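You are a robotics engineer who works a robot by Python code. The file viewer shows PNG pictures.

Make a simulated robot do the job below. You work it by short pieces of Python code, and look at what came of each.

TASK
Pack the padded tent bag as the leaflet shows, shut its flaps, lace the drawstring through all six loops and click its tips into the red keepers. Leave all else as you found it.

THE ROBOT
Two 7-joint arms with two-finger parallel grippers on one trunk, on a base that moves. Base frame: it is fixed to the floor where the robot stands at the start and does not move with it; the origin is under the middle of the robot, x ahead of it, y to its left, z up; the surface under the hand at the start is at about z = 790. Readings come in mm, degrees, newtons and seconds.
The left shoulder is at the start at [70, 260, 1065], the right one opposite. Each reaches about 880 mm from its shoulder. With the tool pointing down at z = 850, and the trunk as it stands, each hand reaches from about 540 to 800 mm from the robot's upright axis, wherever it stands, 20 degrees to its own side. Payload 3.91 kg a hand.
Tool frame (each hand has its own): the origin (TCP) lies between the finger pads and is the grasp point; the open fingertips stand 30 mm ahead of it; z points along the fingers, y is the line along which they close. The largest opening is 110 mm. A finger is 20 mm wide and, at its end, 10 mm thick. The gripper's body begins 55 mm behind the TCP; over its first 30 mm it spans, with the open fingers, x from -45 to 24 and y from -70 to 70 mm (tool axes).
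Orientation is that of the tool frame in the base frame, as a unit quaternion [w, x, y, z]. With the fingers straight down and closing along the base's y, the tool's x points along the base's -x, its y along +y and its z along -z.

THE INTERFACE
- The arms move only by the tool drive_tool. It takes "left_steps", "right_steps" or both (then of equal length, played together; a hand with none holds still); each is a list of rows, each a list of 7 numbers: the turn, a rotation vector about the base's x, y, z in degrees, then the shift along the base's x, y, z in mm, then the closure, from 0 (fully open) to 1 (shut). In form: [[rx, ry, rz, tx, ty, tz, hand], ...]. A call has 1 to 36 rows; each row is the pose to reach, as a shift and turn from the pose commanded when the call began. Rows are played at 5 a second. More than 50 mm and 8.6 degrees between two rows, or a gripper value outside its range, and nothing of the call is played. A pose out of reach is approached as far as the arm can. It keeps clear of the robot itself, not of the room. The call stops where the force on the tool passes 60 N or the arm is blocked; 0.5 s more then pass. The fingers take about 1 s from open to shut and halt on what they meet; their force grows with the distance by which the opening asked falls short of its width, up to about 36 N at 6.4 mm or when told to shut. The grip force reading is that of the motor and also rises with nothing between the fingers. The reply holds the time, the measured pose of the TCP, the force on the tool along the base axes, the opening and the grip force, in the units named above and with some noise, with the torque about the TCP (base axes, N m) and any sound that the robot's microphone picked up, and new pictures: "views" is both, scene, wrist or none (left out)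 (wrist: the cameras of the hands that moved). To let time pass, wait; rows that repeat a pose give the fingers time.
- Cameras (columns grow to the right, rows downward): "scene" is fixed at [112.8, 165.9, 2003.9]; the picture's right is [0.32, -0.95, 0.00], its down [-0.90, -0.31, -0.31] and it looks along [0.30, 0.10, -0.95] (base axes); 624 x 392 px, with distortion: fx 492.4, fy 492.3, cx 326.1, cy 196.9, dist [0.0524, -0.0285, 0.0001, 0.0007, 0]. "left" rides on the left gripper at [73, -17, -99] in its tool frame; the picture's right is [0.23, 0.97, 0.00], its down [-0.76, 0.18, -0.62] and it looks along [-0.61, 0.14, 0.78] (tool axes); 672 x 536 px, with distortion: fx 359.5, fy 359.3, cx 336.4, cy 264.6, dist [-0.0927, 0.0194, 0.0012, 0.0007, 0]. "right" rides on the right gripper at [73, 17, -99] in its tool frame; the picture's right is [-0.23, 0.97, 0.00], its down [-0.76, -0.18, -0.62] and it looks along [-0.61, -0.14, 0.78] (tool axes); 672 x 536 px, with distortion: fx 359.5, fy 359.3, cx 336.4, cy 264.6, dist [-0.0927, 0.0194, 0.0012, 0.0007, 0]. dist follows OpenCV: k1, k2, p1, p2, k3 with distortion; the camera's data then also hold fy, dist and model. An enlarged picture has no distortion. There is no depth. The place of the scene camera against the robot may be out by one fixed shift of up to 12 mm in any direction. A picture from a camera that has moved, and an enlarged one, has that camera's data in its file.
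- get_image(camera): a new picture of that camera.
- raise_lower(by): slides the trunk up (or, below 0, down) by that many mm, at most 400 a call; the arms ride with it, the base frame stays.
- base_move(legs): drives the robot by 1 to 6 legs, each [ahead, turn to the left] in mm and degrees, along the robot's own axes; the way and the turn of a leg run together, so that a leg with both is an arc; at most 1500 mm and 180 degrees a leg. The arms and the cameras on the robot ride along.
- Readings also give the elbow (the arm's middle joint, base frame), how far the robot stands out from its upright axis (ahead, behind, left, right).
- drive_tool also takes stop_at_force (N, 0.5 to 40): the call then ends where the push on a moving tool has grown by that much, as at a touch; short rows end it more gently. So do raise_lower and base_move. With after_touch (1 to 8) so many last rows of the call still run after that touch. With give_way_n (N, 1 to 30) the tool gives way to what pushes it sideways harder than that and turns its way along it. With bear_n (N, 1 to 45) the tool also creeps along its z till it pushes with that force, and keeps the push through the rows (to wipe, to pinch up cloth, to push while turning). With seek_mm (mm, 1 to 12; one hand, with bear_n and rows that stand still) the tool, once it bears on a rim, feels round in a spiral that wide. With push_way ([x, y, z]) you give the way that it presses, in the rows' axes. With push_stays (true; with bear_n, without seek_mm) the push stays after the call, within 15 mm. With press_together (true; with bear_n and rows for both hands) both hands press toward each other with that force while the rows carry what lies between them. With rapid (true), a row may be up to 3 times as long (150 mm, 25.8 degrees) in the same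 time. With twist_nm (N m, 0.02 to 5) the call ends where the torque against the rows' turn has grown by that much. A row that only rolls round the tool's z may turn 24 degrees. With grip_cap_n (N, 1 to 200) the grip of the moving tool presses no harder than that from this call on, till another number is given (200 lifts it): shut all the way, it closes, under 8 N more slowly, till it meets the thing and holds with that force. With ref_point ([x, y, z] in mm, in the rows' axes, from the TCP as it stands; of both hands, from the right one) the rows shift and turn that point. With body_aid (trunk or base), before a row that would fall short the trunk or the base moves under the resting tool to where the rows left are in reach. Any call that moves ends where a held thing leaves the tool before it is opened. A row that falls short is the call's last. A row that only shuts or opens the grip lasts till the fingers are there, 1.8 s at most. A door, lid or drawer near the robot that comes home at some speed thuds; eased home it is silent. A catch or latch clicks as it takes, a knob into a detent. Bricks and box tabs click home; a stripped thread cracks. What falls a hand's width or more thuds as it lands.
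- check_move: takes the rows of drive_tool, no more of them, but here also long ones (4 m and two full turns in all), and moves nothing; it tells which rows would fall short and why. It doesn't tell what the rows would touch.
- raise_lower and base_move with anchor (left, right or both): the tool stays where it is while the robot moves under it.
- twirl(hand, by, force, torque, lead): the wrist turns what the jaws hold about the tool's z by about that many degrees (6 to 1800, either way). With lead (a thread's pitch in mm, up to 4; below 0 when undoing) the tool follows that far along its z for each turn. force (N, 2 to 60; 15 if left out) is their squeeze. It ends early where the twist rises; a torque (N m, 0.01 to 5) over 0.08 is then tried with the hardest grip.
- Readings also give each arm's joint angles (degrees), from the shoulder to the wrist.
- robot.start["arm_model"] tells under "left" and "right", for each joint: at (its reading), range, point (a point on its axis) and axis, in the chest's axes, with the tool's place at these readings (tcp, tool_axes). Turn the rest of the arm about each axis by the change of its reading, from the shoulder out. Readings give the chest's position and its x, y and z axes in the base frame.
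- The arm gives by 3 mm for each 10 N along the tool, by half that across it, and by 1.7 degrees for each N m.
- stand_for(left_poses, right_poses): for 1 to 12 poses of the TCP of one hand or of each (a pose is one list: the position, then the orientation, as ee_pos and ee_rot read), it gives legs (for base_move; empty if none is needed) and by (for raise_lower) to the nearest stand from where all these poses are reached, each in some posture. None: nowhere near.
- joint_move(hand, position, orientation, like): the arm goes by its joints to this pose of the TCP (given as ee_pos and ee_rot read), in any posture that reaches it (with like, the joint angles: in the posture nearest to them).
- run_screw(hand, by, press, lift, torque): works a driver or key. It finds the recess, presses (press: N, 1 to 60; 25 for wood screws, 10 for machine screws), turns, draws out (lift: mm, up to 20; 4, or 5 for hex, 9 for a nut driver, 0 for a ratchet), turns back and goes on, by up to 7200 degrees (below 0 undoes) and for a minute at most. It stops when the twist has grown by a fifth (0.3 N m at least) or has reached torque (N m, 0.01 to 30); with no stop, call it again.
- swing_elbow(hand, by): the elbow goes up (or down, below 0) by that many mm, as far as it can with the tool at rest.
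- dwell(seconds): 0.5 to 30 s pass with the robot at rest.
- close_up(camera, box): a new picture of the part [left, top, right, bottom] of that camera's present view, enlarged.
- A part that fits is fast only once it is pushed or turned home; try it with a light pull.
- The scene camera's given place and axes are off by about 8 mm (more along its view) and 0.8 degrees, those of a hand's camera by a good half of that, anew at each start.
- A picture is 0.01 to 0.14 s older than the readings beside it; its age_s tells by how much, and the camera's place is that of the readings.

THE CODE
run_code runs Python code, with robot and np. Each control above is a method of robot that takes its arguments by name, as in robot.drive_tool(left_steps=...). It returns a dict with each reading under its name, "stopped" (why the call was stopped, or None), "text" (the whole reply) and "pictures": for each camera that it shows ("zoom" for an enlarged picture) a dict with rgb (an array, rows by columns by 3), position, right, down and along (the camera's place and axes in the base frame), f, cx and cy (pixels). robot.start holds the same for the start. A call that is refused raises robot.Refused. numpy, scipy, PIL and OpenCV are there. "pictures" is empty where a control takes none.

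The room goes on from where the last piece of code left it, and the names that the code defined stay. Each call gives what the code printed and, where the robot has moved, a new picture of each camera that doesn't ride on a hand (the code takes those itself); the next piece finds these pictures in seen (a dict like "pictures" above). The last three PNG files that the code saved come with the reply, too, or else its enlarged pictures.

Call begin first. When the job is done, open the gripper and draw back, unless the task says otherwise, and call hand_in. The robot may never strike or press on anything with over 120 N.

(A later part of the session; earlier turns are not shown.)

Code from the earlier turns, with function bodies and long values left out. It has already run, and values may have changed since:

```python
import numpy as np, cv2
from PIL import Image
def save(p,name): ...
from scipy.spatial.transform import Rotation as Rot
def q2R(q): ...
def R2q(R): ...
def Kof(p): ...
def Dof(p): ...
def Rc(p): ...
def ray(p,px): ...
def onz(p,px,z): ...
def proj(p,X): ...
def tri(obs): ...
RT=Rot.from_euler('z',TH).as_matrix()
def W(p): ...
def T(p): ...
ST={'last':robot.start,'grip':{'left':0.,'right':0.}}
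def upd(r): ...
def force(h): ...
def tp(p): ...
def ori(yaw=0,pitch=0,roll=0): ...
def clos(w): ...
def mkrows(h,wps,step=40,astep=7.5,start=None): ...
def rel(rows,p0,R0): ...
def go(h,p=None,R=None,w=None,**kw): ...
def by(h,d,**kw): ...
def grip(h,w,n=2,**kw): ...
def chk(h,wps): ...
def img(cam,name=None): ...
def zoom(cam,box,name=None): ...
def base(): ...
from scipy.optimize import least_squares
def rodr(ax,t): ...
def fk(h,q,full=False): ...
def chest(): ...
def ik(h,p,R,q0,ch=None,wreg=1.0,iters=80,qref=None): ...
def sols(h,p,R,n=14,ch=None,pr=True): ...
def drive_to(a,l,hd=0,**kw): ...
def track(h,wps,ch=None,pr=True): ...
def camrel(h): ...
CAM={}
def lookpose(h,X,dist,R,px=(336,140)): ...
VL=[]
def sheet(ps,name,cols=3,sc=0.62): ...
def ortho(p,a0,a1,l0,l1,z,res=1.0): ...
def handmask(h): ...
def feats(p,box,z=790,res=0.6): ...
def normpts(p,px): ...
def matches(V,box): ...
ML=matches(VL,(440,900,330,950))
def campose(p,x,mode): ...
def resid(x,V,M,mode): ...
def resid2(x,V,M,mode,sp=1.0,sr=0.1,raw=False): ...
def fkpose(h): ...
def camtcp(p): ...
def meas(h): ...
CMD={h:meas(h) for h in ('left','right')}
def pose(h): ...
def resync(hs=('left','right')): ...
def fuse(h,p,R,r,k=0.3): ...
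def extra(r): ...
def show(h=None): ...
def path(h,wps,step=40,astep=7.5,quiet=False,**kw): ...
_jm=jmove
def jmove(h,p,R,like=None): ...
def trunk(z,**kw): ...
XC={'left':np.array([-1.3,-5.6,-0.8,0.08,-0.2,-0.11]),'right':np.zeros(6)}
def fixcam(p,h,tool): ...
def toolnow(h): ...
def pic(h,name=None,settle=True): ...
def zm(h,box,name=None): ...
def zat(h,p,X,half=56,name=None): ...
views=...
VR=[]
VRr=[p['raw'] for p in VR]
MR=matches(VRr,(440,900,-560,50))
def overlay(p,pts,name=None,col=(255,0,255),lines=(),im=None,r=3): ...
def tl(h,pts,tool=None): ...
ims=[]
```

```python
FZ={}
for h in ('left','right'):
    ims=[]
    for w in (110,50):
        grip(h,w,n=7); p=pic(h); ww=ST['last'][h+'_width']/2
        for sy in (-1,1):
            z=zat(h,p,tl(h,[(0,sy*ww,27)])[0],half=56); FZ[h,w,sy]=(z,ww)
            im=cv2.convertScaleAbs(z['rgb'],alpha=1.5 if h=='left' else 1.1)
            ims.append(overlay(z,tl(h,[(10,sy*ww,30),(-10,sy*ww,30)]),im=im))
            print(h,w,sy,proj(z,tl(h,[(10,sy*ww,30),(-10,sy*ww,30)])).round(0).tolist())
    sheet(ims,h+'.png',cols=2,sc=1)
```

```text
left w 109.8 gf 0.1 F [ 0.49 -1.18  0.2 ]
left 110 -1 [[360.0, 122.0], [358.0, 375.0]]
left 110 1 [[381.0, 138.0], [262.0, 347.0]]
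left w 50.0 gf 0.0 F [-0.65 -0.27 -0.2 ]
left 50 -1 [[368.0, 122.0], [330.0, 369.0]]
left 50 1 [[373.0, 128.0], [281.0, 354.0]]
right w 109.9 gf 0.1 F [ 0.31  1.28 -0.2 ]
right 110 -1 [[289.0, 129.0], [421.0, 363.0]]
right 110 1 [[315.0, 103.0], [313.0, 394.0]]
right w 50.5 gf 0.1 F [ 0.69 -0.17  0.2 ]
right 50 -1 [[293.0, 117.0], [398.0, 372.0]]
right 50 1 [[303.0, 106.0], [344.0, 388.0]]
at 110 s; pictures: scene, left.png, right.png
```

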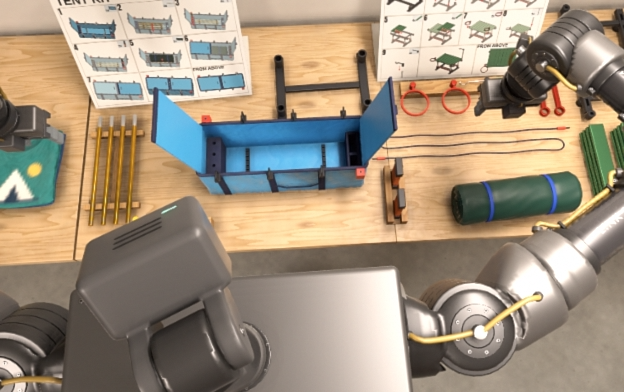

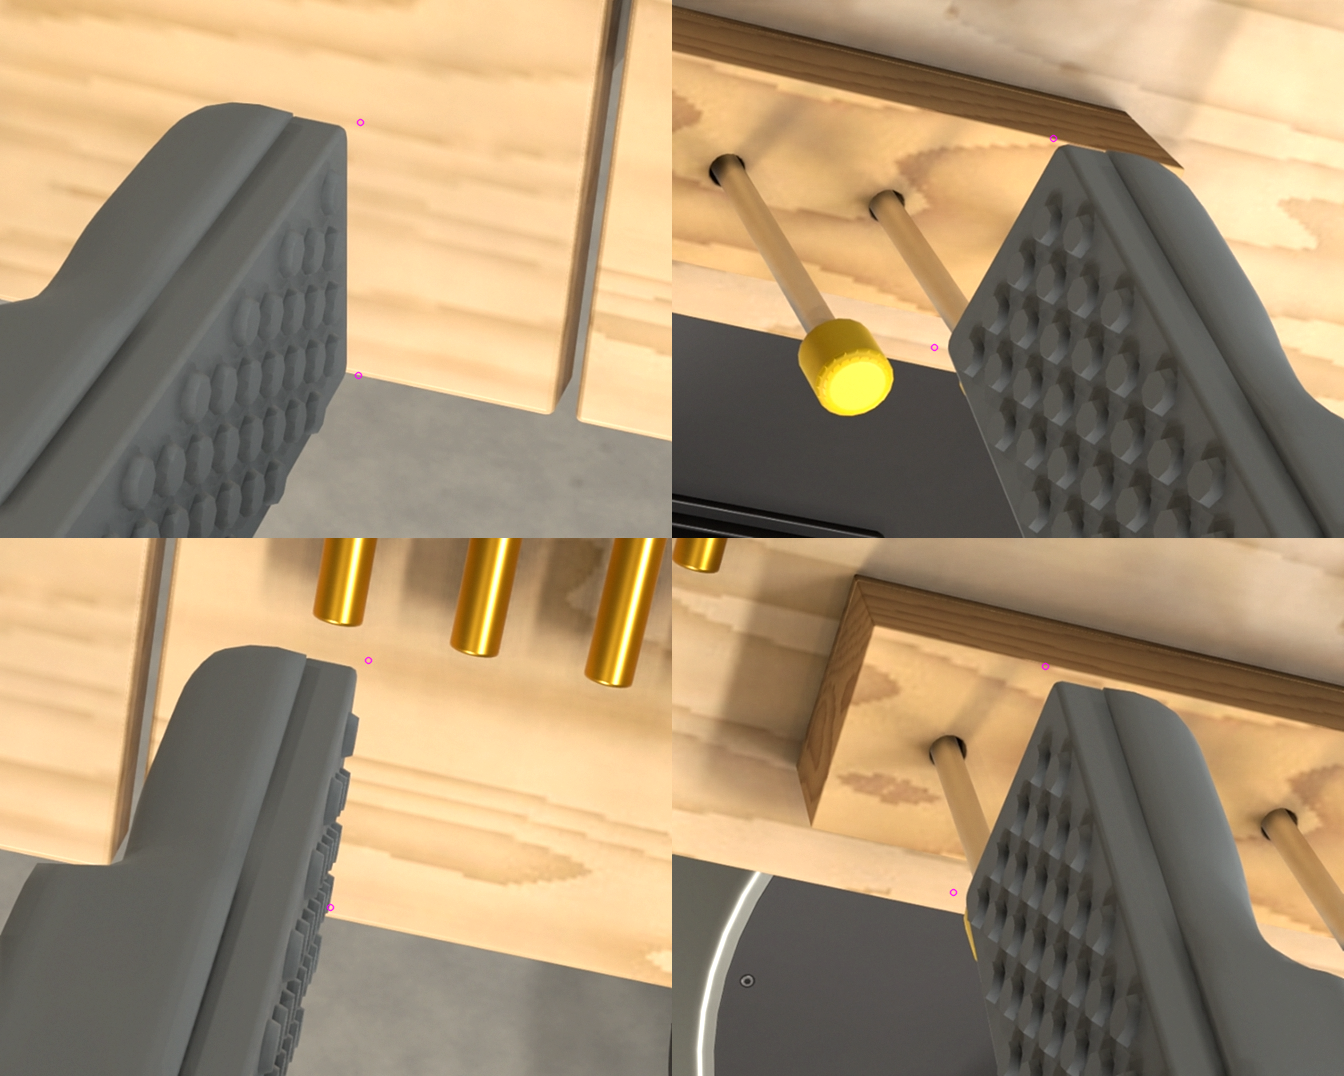

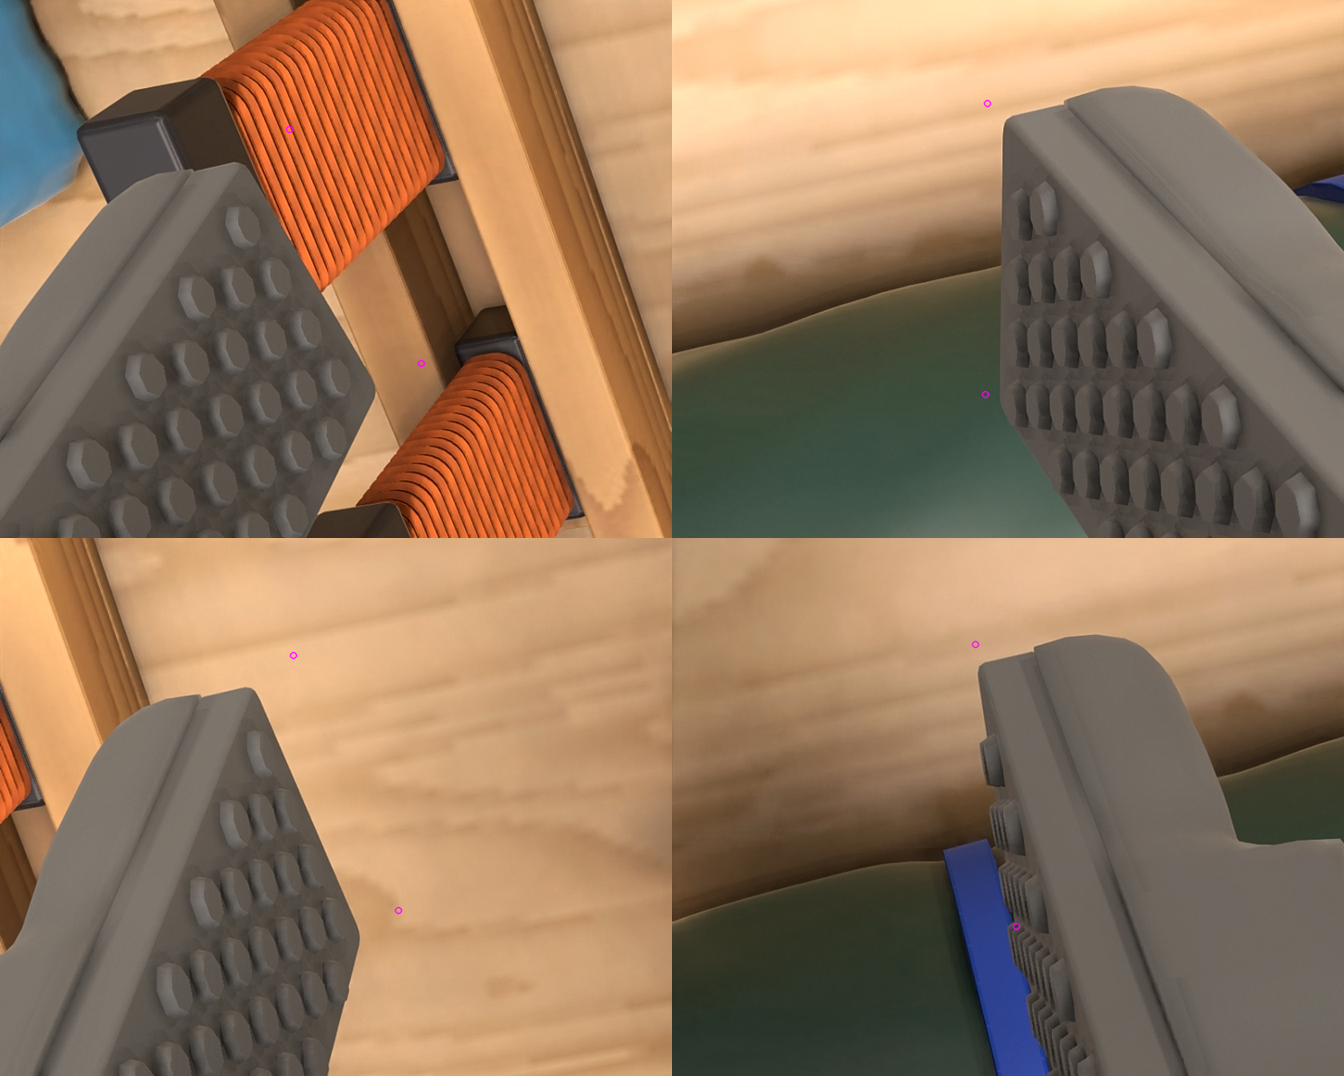

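```python
picks={('left',110,-1):[(347,127),(346,374)],('left',110,1):[(389,144),(274,350)],('left',50,-1):[(357,130)],('left',50,1):[(385,142),(294,365)],
('right',110,-1):[(242,161),(377,390)],('right',110,1):[(331,117),(328,408)],('right',50,-1):[(252,147),(361,400)],('right',50,1):[(305,125)]}
nL,nR=len(VL),len(VR)
def resall(y):
    xl,xr,zt,dl,xw=y[:6],y[6:12],y[12],y[13],y[14]; el=y[15:15+6*nL]; er=y[15+6*nL:]
    out=[resid2(np.r_[xl,zt,el],VL,ML,'tool',0.8),resid2(np.r_[xr,zt,er],VRr,MR,'tool',0.5)]
    f=[]
    for key,pp in picks.items():
        h,w,sy=key; z,ww=FZ[key]; x=xl if h=='left' else xr
        o,R=campose(z['raw'],x,'tool')
        for k,uv in enumerate(pp):
            X=tl(h,[((1-2*k)*xw,sy*(ww+dl),30)],z['tool'])[0]; c=(X-o)@R
            f+=[(z['f']*c[0]/c[2]+z['cx']-uv[0])/3,(z['f']*c[1]/c[2]+z['cy']-uv[1])/3]
    resall.f=np.array(f)*3
    return np.concatenate(out+[f])
y0=np.r_[XC['left'],XC['right'],790.5,0.6,10,np.zeros(6*(nL+nR))]
s=least_squares(resall,y0); resall(s.x); print(s.x[:15],s.cost); print(resall.f.round(0))
print(s.x[15:].reshape(-1,6))
```

```text
[ -1.38  -6.05  -0.44   0.08  -0.19  -0.11   3.89   2.15  13.86  -0.33   0.04   0.53 788.79   0.75   9.76] 1303.6761878515451
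[ 1.  1.  0.  2.  2.  5.  0.  2. -0. -1. -1. -3. -1. -5. -0. -1.  1.  0.  1.  0.  1. -0.  1. -2.  1. -2.  1. -1.]
[[-0.57  0.68  1.09  0.01 -0.02  0.03]
 [-0.46  0.38 -0.12  0.11 -0.01  0.08]
 [ 0.67 -0.48 -1.17 -0.06 -0.   -0.13]
 [ 0.21 -0.38 -0.68 -0.04 -0.02  0.  ]
 [-0.31 -0.29  0.07  0.03 -0.04 -0.02]
 [ 0.41  0.94 -0.44 -0.03 -0.06  0.03]
 [ 0.04 -0.85  0.94 -0.12  0.08  0.01]
 [-0.06 -0.05 -0.3   0.09 -0.01 -0.06]
 [ 0.36 -0.19  0.59 -0.06  0.2  -0.09]
 [-0.68 -0.25  0.44 -0.03 -0.03  0.03]
 [-0.3   0.64 -0.65  0.04  0.11 -0.03]
 [-0.39 -0.05 -0.43 -0.04 -0.01  0.01]
 [ 0.47  0.62  0.17 -0.01 -0.03  0.02]
 [ 1.1   0.2  -0.32 -0.02 -0.06 -0.01]
 [-0.51 -0.92  0.64  0.03  0.03  0.08]]
at 110 s; pictures: none, as the robot has not moved
```

```python
XC['left']=s.x[:6].copy(); XC['right']=s.x[6:12].copy(); ZT=789.
VL=[fixcam(p,'left',p['tool']) for p in VL]; VR=[fixcam(p,'right',p['tool']) for p in VRr]
grip('left',0,n=1); grip('right',0,n=1)
go('right',(600,-260,1150),ori(180,-10),quiet=True)
R=ori(180,-20); p=lookpose('left',(660,250,850),400,R); print(p); track('left',[((620,500,1170),R),(p,R)])
path('left',[((620,500,1170),R),((p[0],p[1],1170),R),(p,R)])
B1=pic('left','a.png')
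```

```text
left w 0.0 gf 27.8 F [-0.43  1.04  1.1 ]
right w 0.3 gf 28.0 F [0.08 0.18 0.  ]
[ 619.43  263.45 1130.8 ]
track left maxerr 0.0 minmargin 10 [109, 5, -115, 115, -67, -11, 18] elbow [ 558.7   466.24 1492.97]
left p [ 619.5  261.3 1130.7] z [0.34, -0.0, -0.94] x [0.94, 0.0, 0.34] F [0.3 0.2 0.4] w 0.0 gf 28.3 q [108, 5, -114, 114, -68, -11, 18]
at 116 s; pictures: scene, a.png
```

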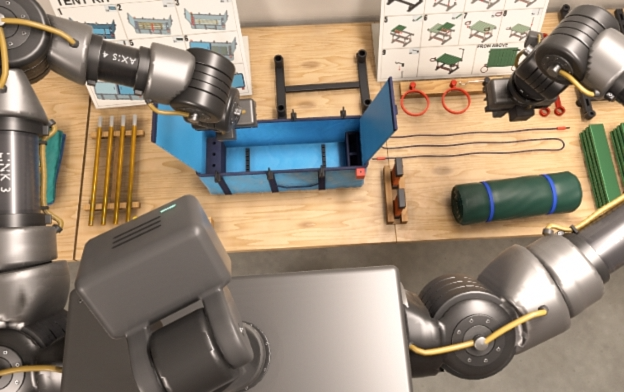

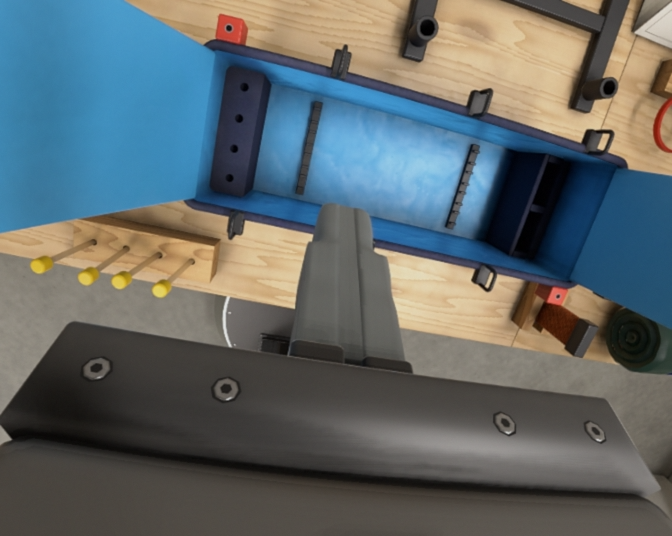

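```python
grip('left',110,n=6)
B1=pic('left')
B1a=zm('left',[170,0,420,250],'a.png'); B1b=zm('left',[400,70,650,320],'b.png')
R=ori(180,-32); p=np.array([570,130,1120.]); track('left',[(p,R)])
```

```text
left w 109.9 gf 0.0 F [ 0.07  0.95 -0.5 ]
track left maxerr 0.0 minmargin 1 [110, -22, -115, 108, -73, -17, 40] elbow [ 519.81  292.65 1486.55]
at 119 s; pictures: scene, a.png, b.png
```

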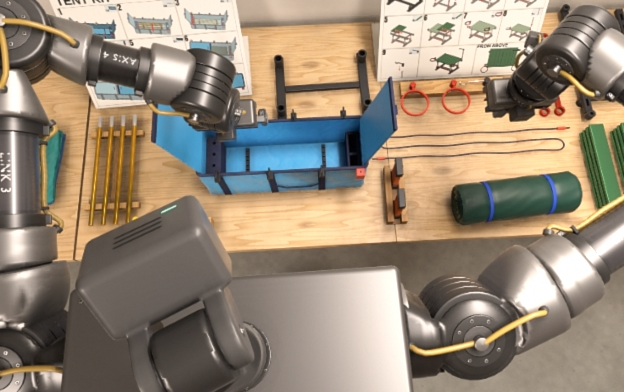

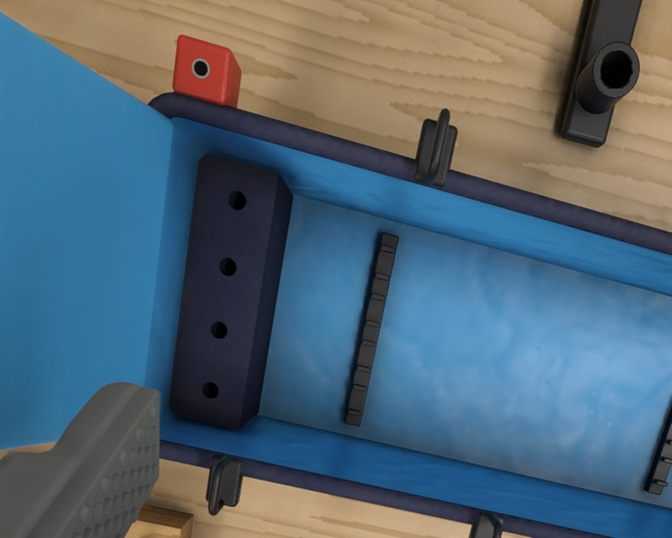

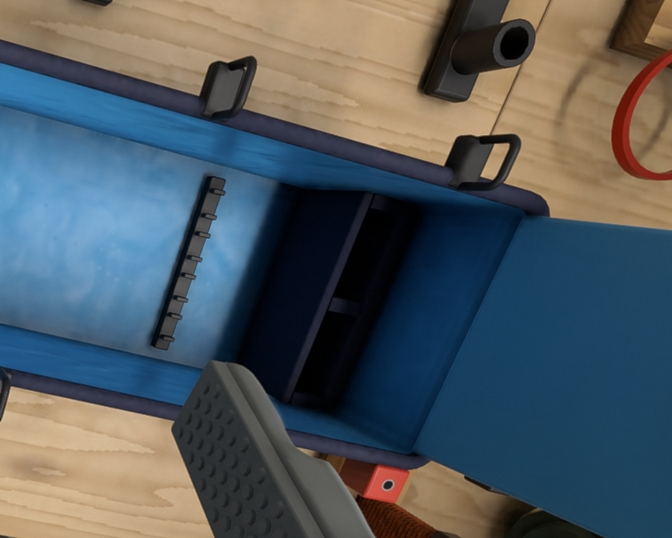

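```python
path('left',[((620,300,1170),None),((620,580,1170),ori(180,-15))],quiet=True)
R=ori(180,-24); p=np.array([600,100,1130.]); wp=[((600,-200,1175),R,110),((600,100,1175),R),(p,R)]; track('right',wp)
path('right',wp)
B2=pic('right','a.png')
B2a=zm('right',[20,60,290,310],'b.png'); B2b=zm('right',[240,0,490,250],'c.png')
```

```text
track right maxerr 0.0 minmargin 8 [111, 9, -118, 125, -68, -19, 24] elbow [ 554.14  -87.15 1499.54]
right p [ 601.3  100.6 1131. ] z [0.41, -0.0, -0.91] x [0.91, -0.0, 0.41] F [-0.4 -0.1 -0.2] w 110.1 gf 0.1 q [110, 9, -117, 126, -69, -19, 24]
at 126 s; pictures: scene, a.png, b.png, c.png
```

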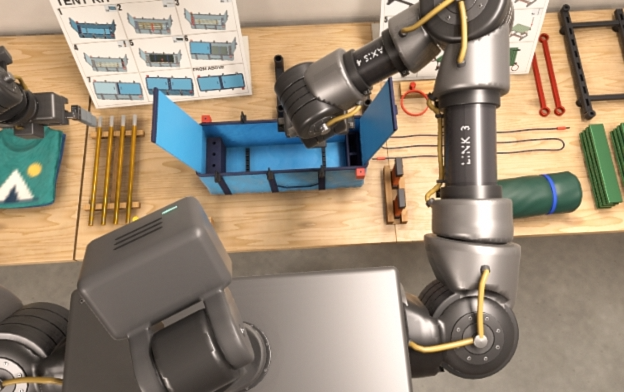

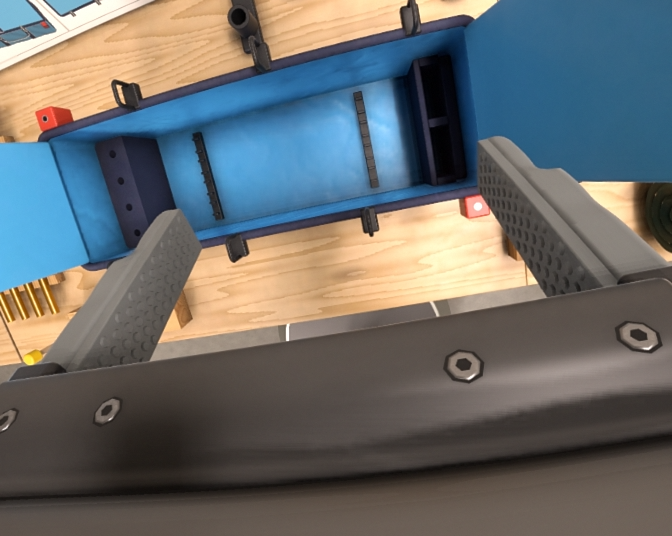

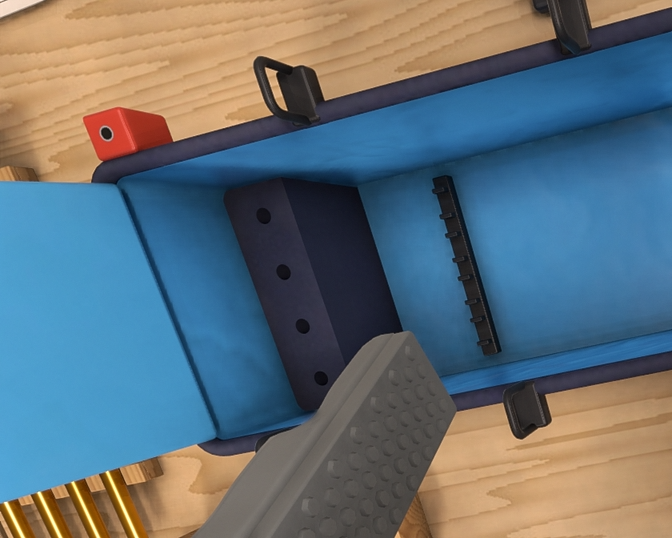

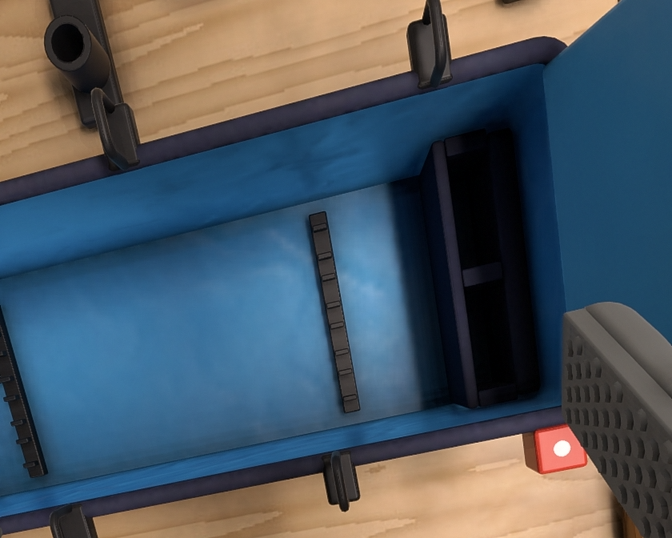

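```python
np.set_printoptions(precision=1)
G={}
def t3(n,*obs):
    X,e=tri(obs); G[n]=X; print(n,X,e); return X
t3('K1',(B1a,(201,69)),(B2a,(107,133)))
t3('K2',(B1b,(388,485)),(B2b,(562,448)))
for i,(a,b) in enumerate([((237,200),(264,216)),((228,267),(283,272)),((219,330),(303,326)),((210,390),(321,378))]): t3('H%d'%i,(B1a,a),(B2a,b))
t3('c1 far',(B1a,(390,235)),(B2a,(441,177))); t3('c1 near',(B1a,(353,424)),(B2a,(490,354)))
t3('c2 far',(B1b,(217,178)),(B2b,(317,213))); t3('c2 near',(B1b,(160,348)),(B2b,(352,411)))
t3('rim FL in',(B1a,(173,120)),(B2a,(119,183)))
t3('rim FR in',(B1b,(524,216)),(B2b,(543,66)))
t3('blk floor far',(B1a,(293,194)),(B2a,(358,187)))
t3('pocket mid',(B1b,(332,303)),(B2b,(463,277)))
t3('pocket far corner',(B1b,(366,192)),(B2b,(432,143)))
t3('pocket near corner',(B1b,(282,402)),(B2b,(469,407)))
print(onz(B1b,(415,455),G['rim FL in'][2]),onz(B2a,(218,438),G['rim FL in'][2]))
z1=zat('right',B2,G['pocket mid'],half=70); 
Image.fromarray(np.clip((z1['rgb']/255.)**0.5*255,0,255).astype(np.uint8)).save('a.png')
z2=zat('right',B2,(G['c1 far']+G['c1 near'])/2,half=62,name='b.png')
z3=zm('right',[90,55,160,125],'c.png')
```

```text
K1 [732.7 360.4 931.2] [0.5, 0.5]
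K2 [569.5   0.3 932.1] [0.6, 0.6]
H0 [699.4 355.2 859.5] [0.4, 0.4]
H1 [669.  355.3 860.8] [0.6, 0.6]
H2 [638.7 356.  859.7] [0.6, 0.6]
H3 [608.5 356.8 859.7] [0.7, 0.7]
c1 far [707.9 280.3 795.3] [0.8, 0.8]
c1 near [598.  281.4 800.1] [0.5, 0.5]
c2 far [704.7  78.5 796.2] [1.1, 1.1]
c2 near [594.4  80.3 797.3] [0.7, 0.7]
rim FL in [714.7 370.3 924.6] [0.3, 0.3]
rim FR in [707.7 -10.5 927.9] [1.1, 1.1]
blk floor far [716.7 338.5 787.9] [0.3, 0.3]
pocket mid [648.7  16.  857.3] [0.8, 0.8]
pocket far corner [709.9  20.8 856.3] [0.8, 0.8]
pocket near corner [586.8  22.5 856.8] [1.0, 1.0]
[585.3 -13.5 924.6] [593.9 373.4 924.6]
at 126 s; pictures: a.png, b.png, c.png
```

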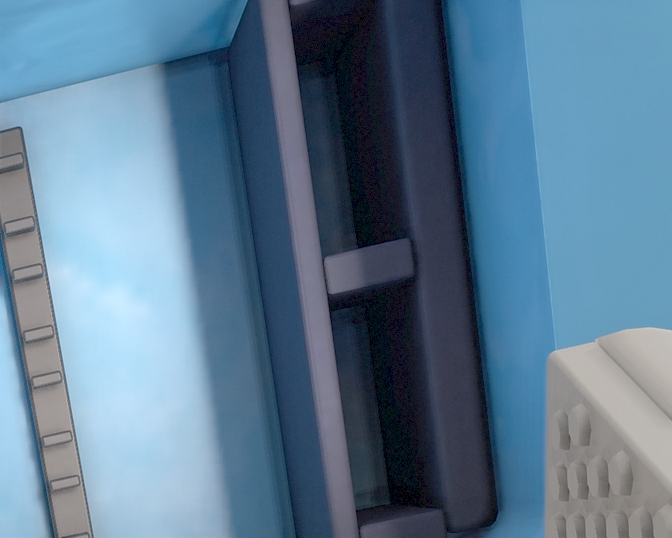

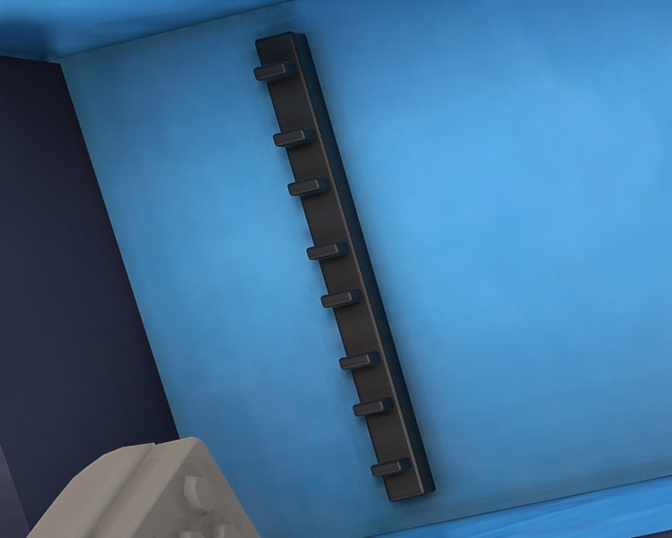

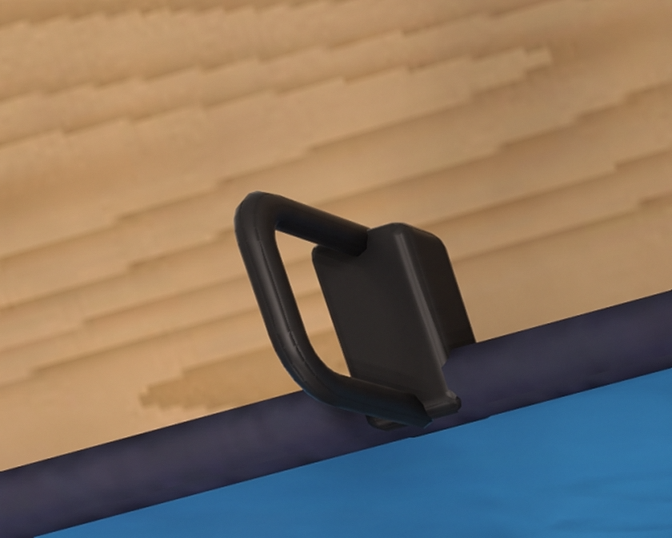

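```python
def intool(p,px,axis,val):
    o,d=ray(p,px); tp_,R=p['tool']; o=R.T@(o-tp_); d=R.T@d; return o+d*(val-o[axis])/d[axis]
for px in [(72,322),(600,397),(3,428),(659,490),(96,369),(594,432)]: print(px,intool(B1,px,0,24),intool(B1,px,2,-55))
# look at the right gripper with the left camera
go('right',(600,60,1180),ori(180,0),quiet=True)
grip('right',12,n=6)
R=ori(90,-75); p=lookpose('left',(600,60,1240),330,R,(336,120)); print(p); track('left',[(p,R)]); chk('left',[(p,R)])
```

```text
(72, 322) [ 24.  -54.1 -56. ] [ 22.6 -55.  -55. ]
(600, 397) [ 24.   51.4 -55.6] [ 23.2  52.4 -55. ]
(3, 428) [ 24.  -53.1 -75. ] [-28.2 -85.9 -55. ]
(659, 490) [ 24.   52.5 -74.4] [-24.9 118.3 -55. ]
(96, 369) [ 24.  -45.9 -64. ] [  8.6 -53.5 -55. ]
(594, 432) [ 24.   44.4 -64. ] [  8.7  62.7 -55. ]
right w 12.3 gf 0.1 F [-0.5  0.1 -0.9]
[ 604.7  264.3 1315.5]
track left maxerr 0.0 minmargin 14 [76, 47, -67, 118, -33, 19, -97] elbow [ 472.9  716.3 1324. ]
every row is in reach
at 130 s; pictures: scene
```

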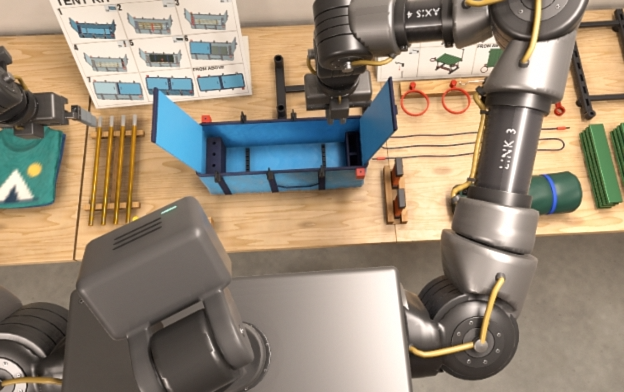

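```python
R=ori(90,-70); p=lookpose('left',(600,60,1270),430,R,(336,130)); print(p); track('left',[(p,R)])
go('left',p,R)
GV1=pic('left'); GV1['other']=pose('right')
GZ1=zat('left',GV1,(600,60,1280),half=170,name='a.png'); 
track('right',[(None,ori(90,0))])
go('right',None,ori(90,0))
GV2=pic('left'); GV2['other']=pose('right')
GZ2=zat('left',GV2,(600,60,1280),half=170,name='b.png')
```

```text
[ 613.5  330.9 1430.3]
track left maxerr 0.0 minmargin 13 [96, 53, -68, 112, -39, 35, -88] elbow [ 447.3  744.2 1417.3]
left p [ 613.8  331.9 1430.7] z [0.0, -0.94, -0.35] x [-0.01, -0.35, 0.94] F [0.5 0.5 0. ] w 109.9 gf 0.1 q [114, 54, -98, 113, -19, 37, -83]
track right maxerr 0.0 minmargin 17 [115, 19, -114, 114, -67, 16, 93] elbow [ 534.1 -156.6 1524.4]
right p [ 599.2   58.8 1179.5] z [0.0, 0.0, -1.0] x [0.0, -1.0, 0.0] F [ 0.3 -0.1 -0.6] w 12.3 gf 0.1 q [114, 20, -112, 114, -69, 15, 92]
at 137 s; pictures: scene, a.png, b.png
```

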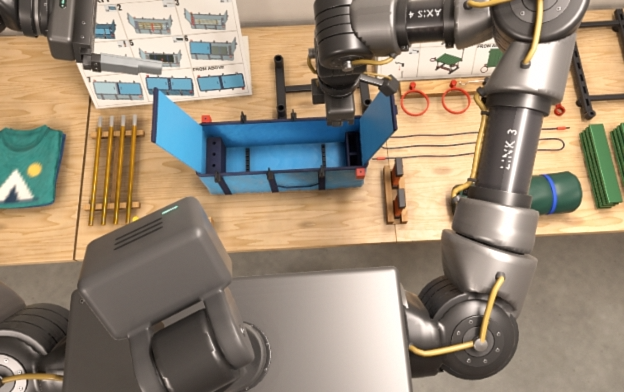

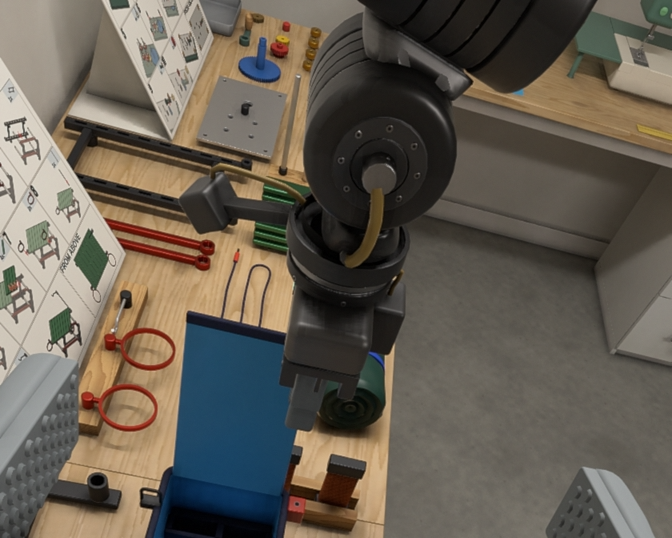

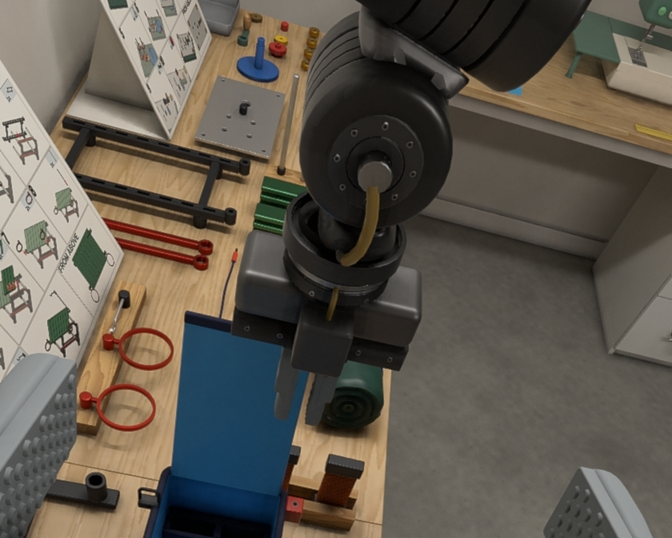

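```python
def grid(p,a0,a1,l0,l1,z,res=0.4,st=10,gam=1.0):
    o=ortho(p,a0,a1,l0,l1,z,res)[0]
    if gam!=1: o=np.clip((o/255.)**gam*255,0,255).astype(np.uint8)
    o=o.copy(); ov=o.copy()
    for a in range(int(np.ceil(a0/st)*st),int(a1),st):
        y=int(round((a1-a)/res)); cv2.line(ov,(0,y),(o.shape[1],y),(255,0,255),1); cv2.putText(o,str(a),(2,y-2),0,0.38,(255,255,255),1,cv2.LINE_AA); cv2.putText(ov,str(a),(2,y-2),0,0.38,(255,255,255),1,cv2.LINE_AA)
    for l in range(int(np.ceil(l0/st)*st),int(l1),st):
        x=int(round((l1-l)/res)); cv2.line(ov,(x,0),(x,o.shape[0]),(255,0,255),1); cv2.putText(o,str(l),(x+2,12),0,0.38,(255,255,255),1,cv2.LINE_AA); cv2.putText(ov,str(l),(x+2,12),0,0.38,(255,255,255),1,cv2.LINE_AA)
    return cv2.addWeighted(o,0.7,ov,0.3,0)
sheet([grid(VL[k],500,860,580,720,812,0.4,20) for k in (4,6,2)],'a.png',sc=1)
sheet([grid(p,580,720,l-25,l+25,802,0.16,10,0.6) for p,l in ((B1a,280),(z2,280),(B1b,80),(B2b,80))],'b.png',cols=4,sc=1)
go('right',(600,-200,1180),ori(180,-10),quiet=True)
go('left',(620,500,1200),ori(150,-10))
```

```text
left p [ 620.2  500.9 1199.5] z [0.16, -0.09, -0.98] x [0.85, -0.49, 0.18] F [-0.2 -0.1  0.1] w 109.9 gf 0.2 q [122, 46, -120, 120, -66, 9, -48]
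at 143 s; pictures: scene, a.png, b.png
```

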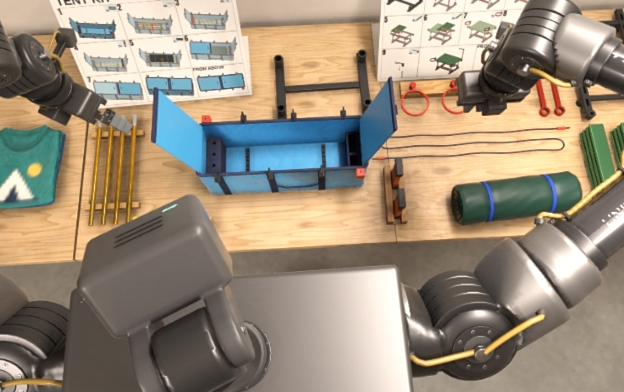

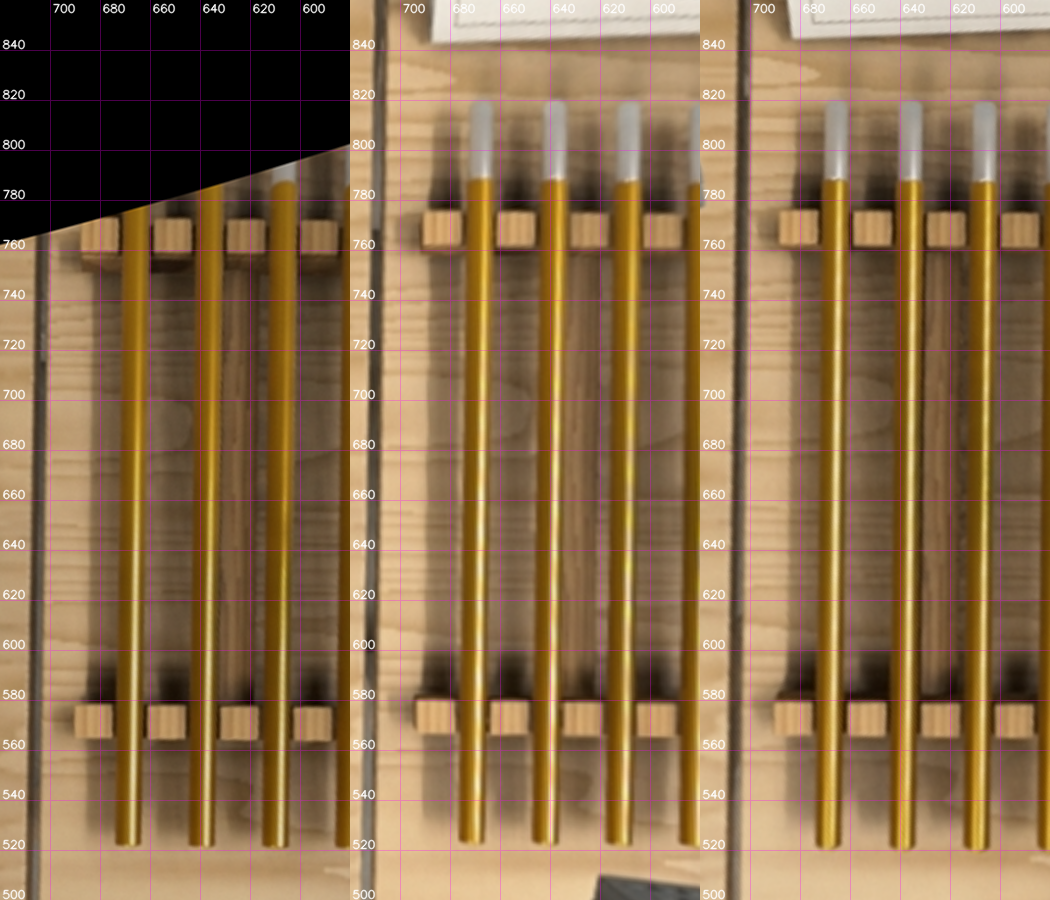

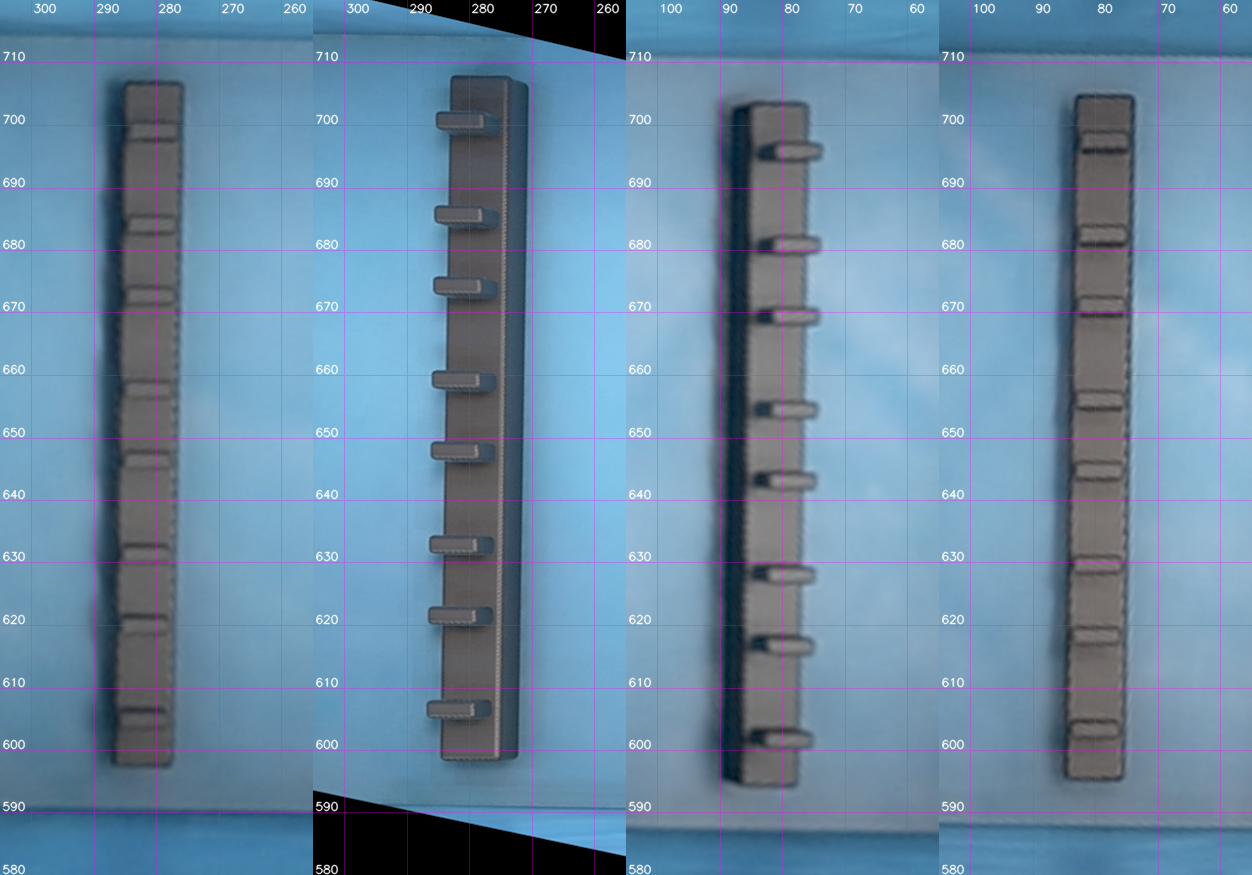

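```python
def polecent(p,z,a):
    res=0.2; o=ortho(p,a-6,a+6,555,690,z,res)[0].astype(float).mean(0)
    sat=(o.max(1)-o[:,2])/(o.max(1)+1); ll=690-np.arange(len(sat))*res
    out=[]
    for l0 in (668,638.5,609,579.5):
        m=np.abs(ll-l0)<10; s_=sat[m]>0.75; idx=np.where(s_)[0]
        out.append((ll[m][idx[0]]+ll[m][idx[-1]])/2 if len(idx)>3 else np.nan)
    return np.array(out)
for z in (802,806,810,814):
    A=np.array([[polecent(p,z,a) for a in (600,740)] for p in VL]); print(z,np.nanstd(A,0).mean().round(2),np.nanmedian(A,0).round(1).tolist())
sheet([grid(p,560,750,-40,400,925,0.5,20,0.8) for p in (B1,B2)],'a.png',cols=1,sc=1.3)
```

```text
802 1.3 [[668.9, 637.3, 607.9, 578.0], [667.0, 635.7, 606.2, 575.7]]
806 1.53 [[668.3, 637.1, 608.3, 579.2], [666.5, 635.3, 606.5, 576.3]]
810 1.83 [[668.1, 637.6, 608.9, 580.4], [666.1, 635.9, 607.1, 577.3]]
814 2.12 [[668.0, 637.7, 609.7, 581.2], [666.2, 636.0, 607.5, 578.1]]
at 143 s; pictures: a.png
```

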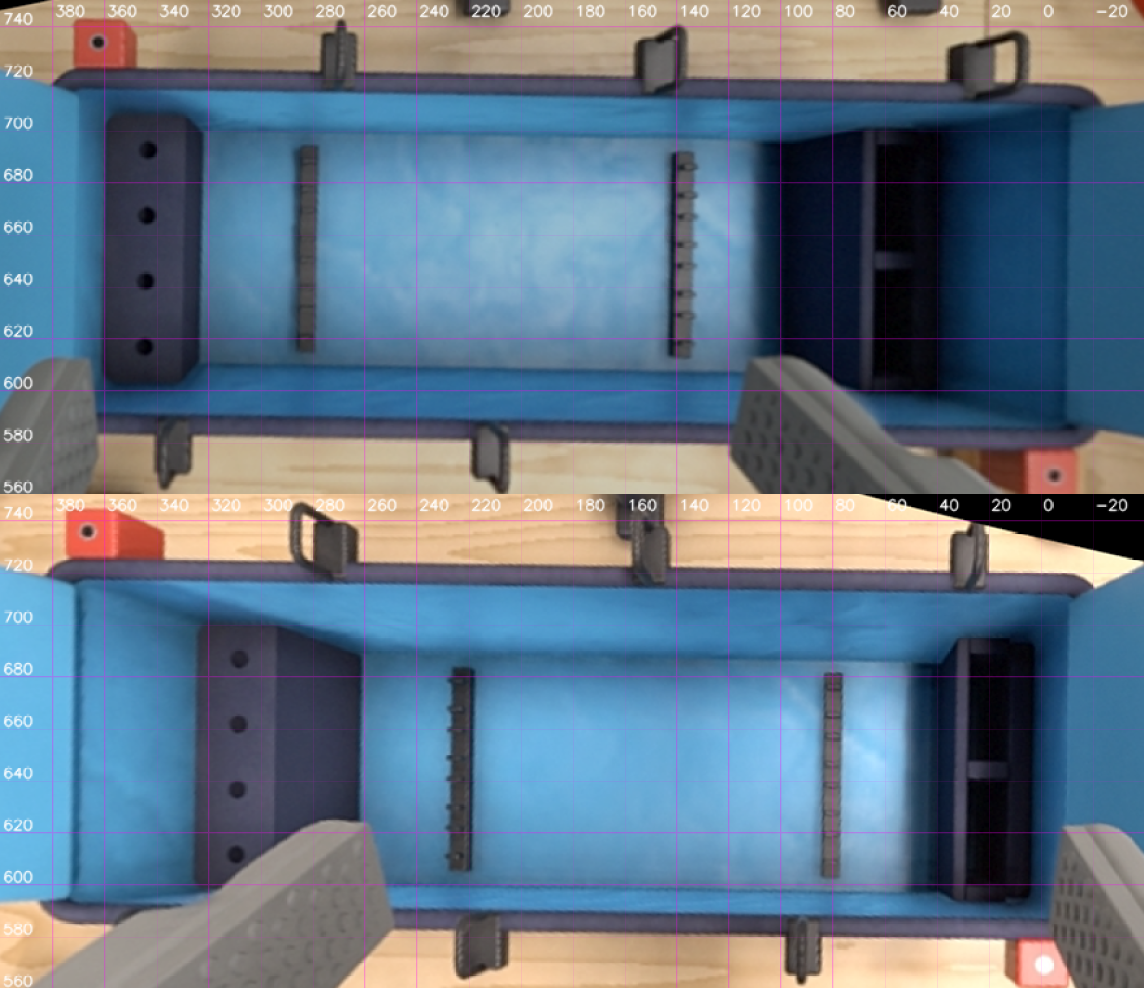

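```python
R=ori(180,-10)
path('left',[((620,600,1150),R),((560,690,960),R)]); P1=pic('left'); P1z=zat('left',P1,(530,624,806),half=110,name='a.png')
go('left',(560,570,975),R); P2=pic('left'); P2z=zat('left',P2,(530,624,806),half=110,name='b.png')
```

```text
left p [559.6 690.9 961.7] z [0.17, 0.0, -0.99] x [0.99, -0.0, 0.17] F [-0.7 -0.2  0.2] w 109.9 gf 0.0 q [88, 69, -123, 105, -48, -14, -58]
left p [560.2 569.  975.2] z [0.17, 0.0, -0.98] x [0.98, -0.0, 0.17] F [-0.1  0.1 -0.5] w 109.9 gf 0.1 q [86, 56, -119, 116, -55, -24, -35]
at 148 s; pictures: scene, a.png, b.png
```

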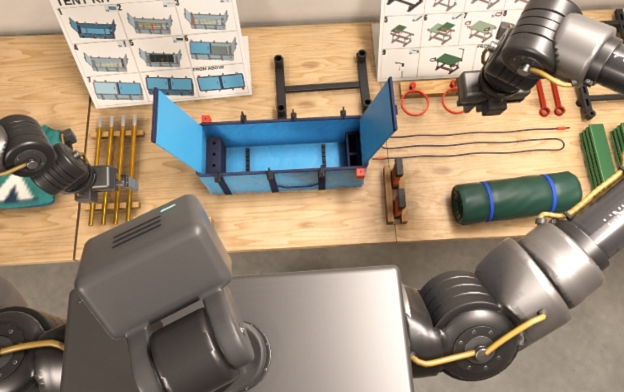

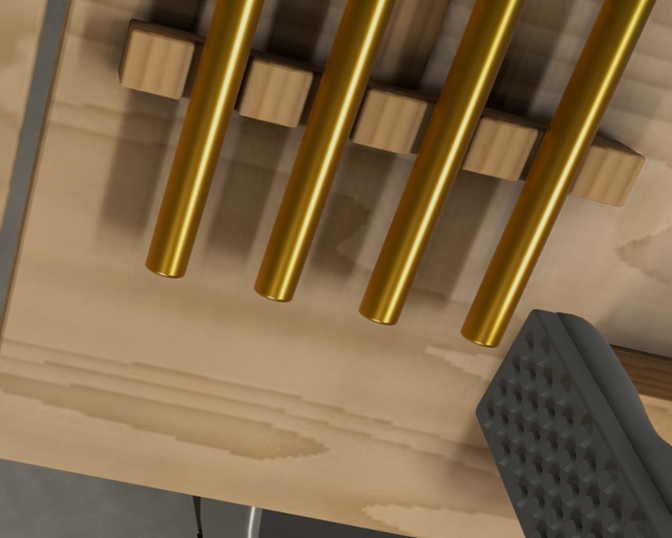

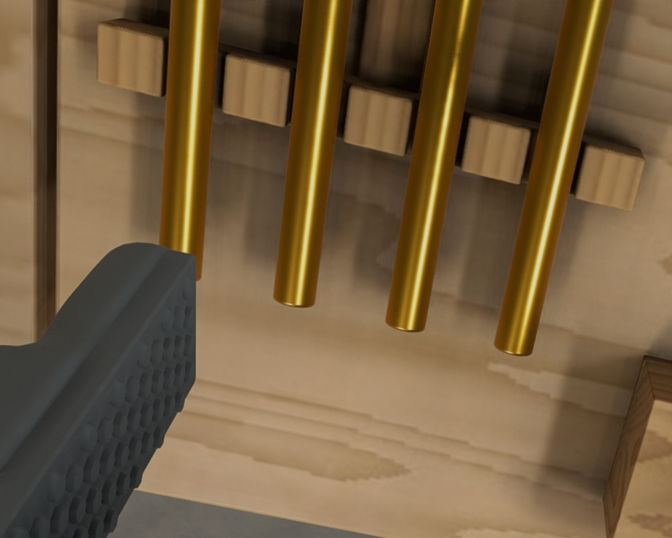

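```python
for a,b in [((274,293),(295,299)),((379,316),(406,323)),((481,338),(514,347))]: t3('pe',(P1z,a),(P2z,b))
t3('tooth',(P1z,(178,99)),(P2z,(161,97)))
print(onz(P1z,(165,269),G['pe'][2]), np.linalg.norm(onz(P2z,(274,296),G['pe'][2])-onz(P2z,(316,302),G['pe'][2])))
BYAW=-0.9
def bagR(): return Rot.from_euler('z',BYAW,degrees=True).as_matrix()
BC=np.array([650.6,180.,0])
def B(da,dl,z): return BC+bagR()@np.array([da,dl,0])+np.array([0,0,z])
def Rx(d): return Rot.from_euler('x',d,degrees=True).as_matrix()
def Ry(d): return Rot.from_euler('y',d,degrees=True).as_matrix()
def Rz(d): return Rot.from_euler('z',d,degrees=True).as_matrix()
for cz in (1200,1280,1350):
  ch=(np.array([127,201.5,cz]),np.eye(3))
  for phi in (-22,22):
    R=bagR()@Ry(-phi)@ori(90); p=B(0,0,900)+R[:,2]*80
    print(cz,phi,p,R[:,2]); sols('left',p,R,n=8,ch=ch)
  print('pick'); sols('left',(670,668,835),ori(180),n=8,ch=ch)
  print('high'); sols('left',(650,180,1130),ori(90),n=8,ch=ch)
```

```text
pe [522.1 636.5 807.2] [0.1, 0.1]
pe [521.9 606.7 807.5] [0.1, 0.1]
pe [521.5 576.8 807.6] [0.1, 0.1]
tooth [565.2 674.  803.8] [0.3, 0.3]
[522.8 666.8 807.6] 11.041109020846932
1200 -22 [620.6 180.5 825.8] [-0.4  0.  -0.9]
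    [89, -15, -126, 56, -66, 40, -108] margin 8 elbow [ 556.2  340.2 1178.7]
1200 22 [680.6 179.5 825.8] [ 0.4 -0.  -0.9]
    [85, -5, -109, 81, -69, -24, -95] margin 15 elbow [ 569.2  400.  1157.2]
pick
    [91, -2, 116, 79, 65, 6, 12] margin 19 elbow [ 576.4  473.3 1196.4]
    [88, 51, -108, 78, -70, 3, -62] margin 14 elbow [ 459.   735.4 1180. ]
high
    [129, -8, -117, 79, -65, 44, -93] margin 15 elbow [ 493.6  382.  1423.4]
1280 -22 [620.6 180.5 825.8] [-0.4  0.  -0.9]
    [79, -20, -136, 41, -61, 43, -113] margin 3 elbow [ 533.8  310.  1192. ]
1280 22 [680.6 179.5 825.8] [ 0.4 -0.  -0.9]
    [70, -4, -100, 69, -66, -37, -112] margin 18 elbow [ 547.4  407.3 1144.3]
pick
    [74, 47, -100, 68, -66, -2, -69] margin 18 elbow [ 463.   719.6 1198.2]
    [79, -1, 111, 68, 66, -2, 22] margin 18 elbow [ 567.2  481.1 1198.1]
high
    [119, -7, -115, 82, -65, 32, -90] margin 16 elbow [ 528.6  389.9 1450.7]
1350 -22 [620.6 180.5 825.8] [-0.4  0.  -0.9]
1350 22 [680.6 179.5 825.8] [ 0.4 -0.  -0.9]
    [61, -5, -100, 58, -54, -39, -127] margin 18 elbow [ 521.9  399.6 1163.8]
pick
    [62, 42, -88, 53, -64, -7, -81] margin 20 elbow [ 462.9  691.7 1207.4]
    [67, 1, 103, 52, 66, -11, 37] margin 18 elbow [ 543.   497.3 1198. ]
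high
    [110, -6, -115, 82, -66, 23, -90] margin 17 elbow [ 551.4  390.7 1466.5]
at 148 s; pictures: none, as the robot has not moved
```

```python
go('left',(640,620,1100),ori(180,0),quiet=True)
trunk(1230); show()
PL=[574.9,604.8,634.6,664.7]; PYAW=-0.75
Rp=ori(180+PYAW)
path('left',[((670.5,600,950),Rp,24),((670.5,PL[0],875),Rp,24)])
p=pic('left','a.png')
sheet([grid(p,520,760,540,690,807.5,0.3,10)],'b.png',cols=1,sc=1)
```

```text
base [127.7 201.5] 0.20000000000000284 chest [ 126.6  201.2 1230.1] [-741.0, 199.0] [614.0, 284.0, 621.0, 646.0]
left p [640.  620.6 948.3] z [0.0, -0.0, -1.0] x [1.0, 0.0, 0.0] F [ 0.5 -0.4 -0.1] w 109.9 gf 0.1 q [104, 52, -116, 97, -73, 6, -46]
right p [ 599.5 -201.8 1027.7] z [0.17, -0.0, -0.98] x [0.98, -0.0, 0.17] F [-0.9  0.5 -0.3] w 12.3 gf 0.1 q [125, 57, -128, 119, -69, 4, -32]
left p [671.6 573.  873. ] z [-0.01, -0.0, -1.0] x [1.0, -0.01, -0.01] F [ 0.6  0.3 -0.5] w 23.7 gf 0.1 q [93, 42, -116, 88, -66, 3, -45]
at 154 s; pictures: scene, a.png, b.png
```

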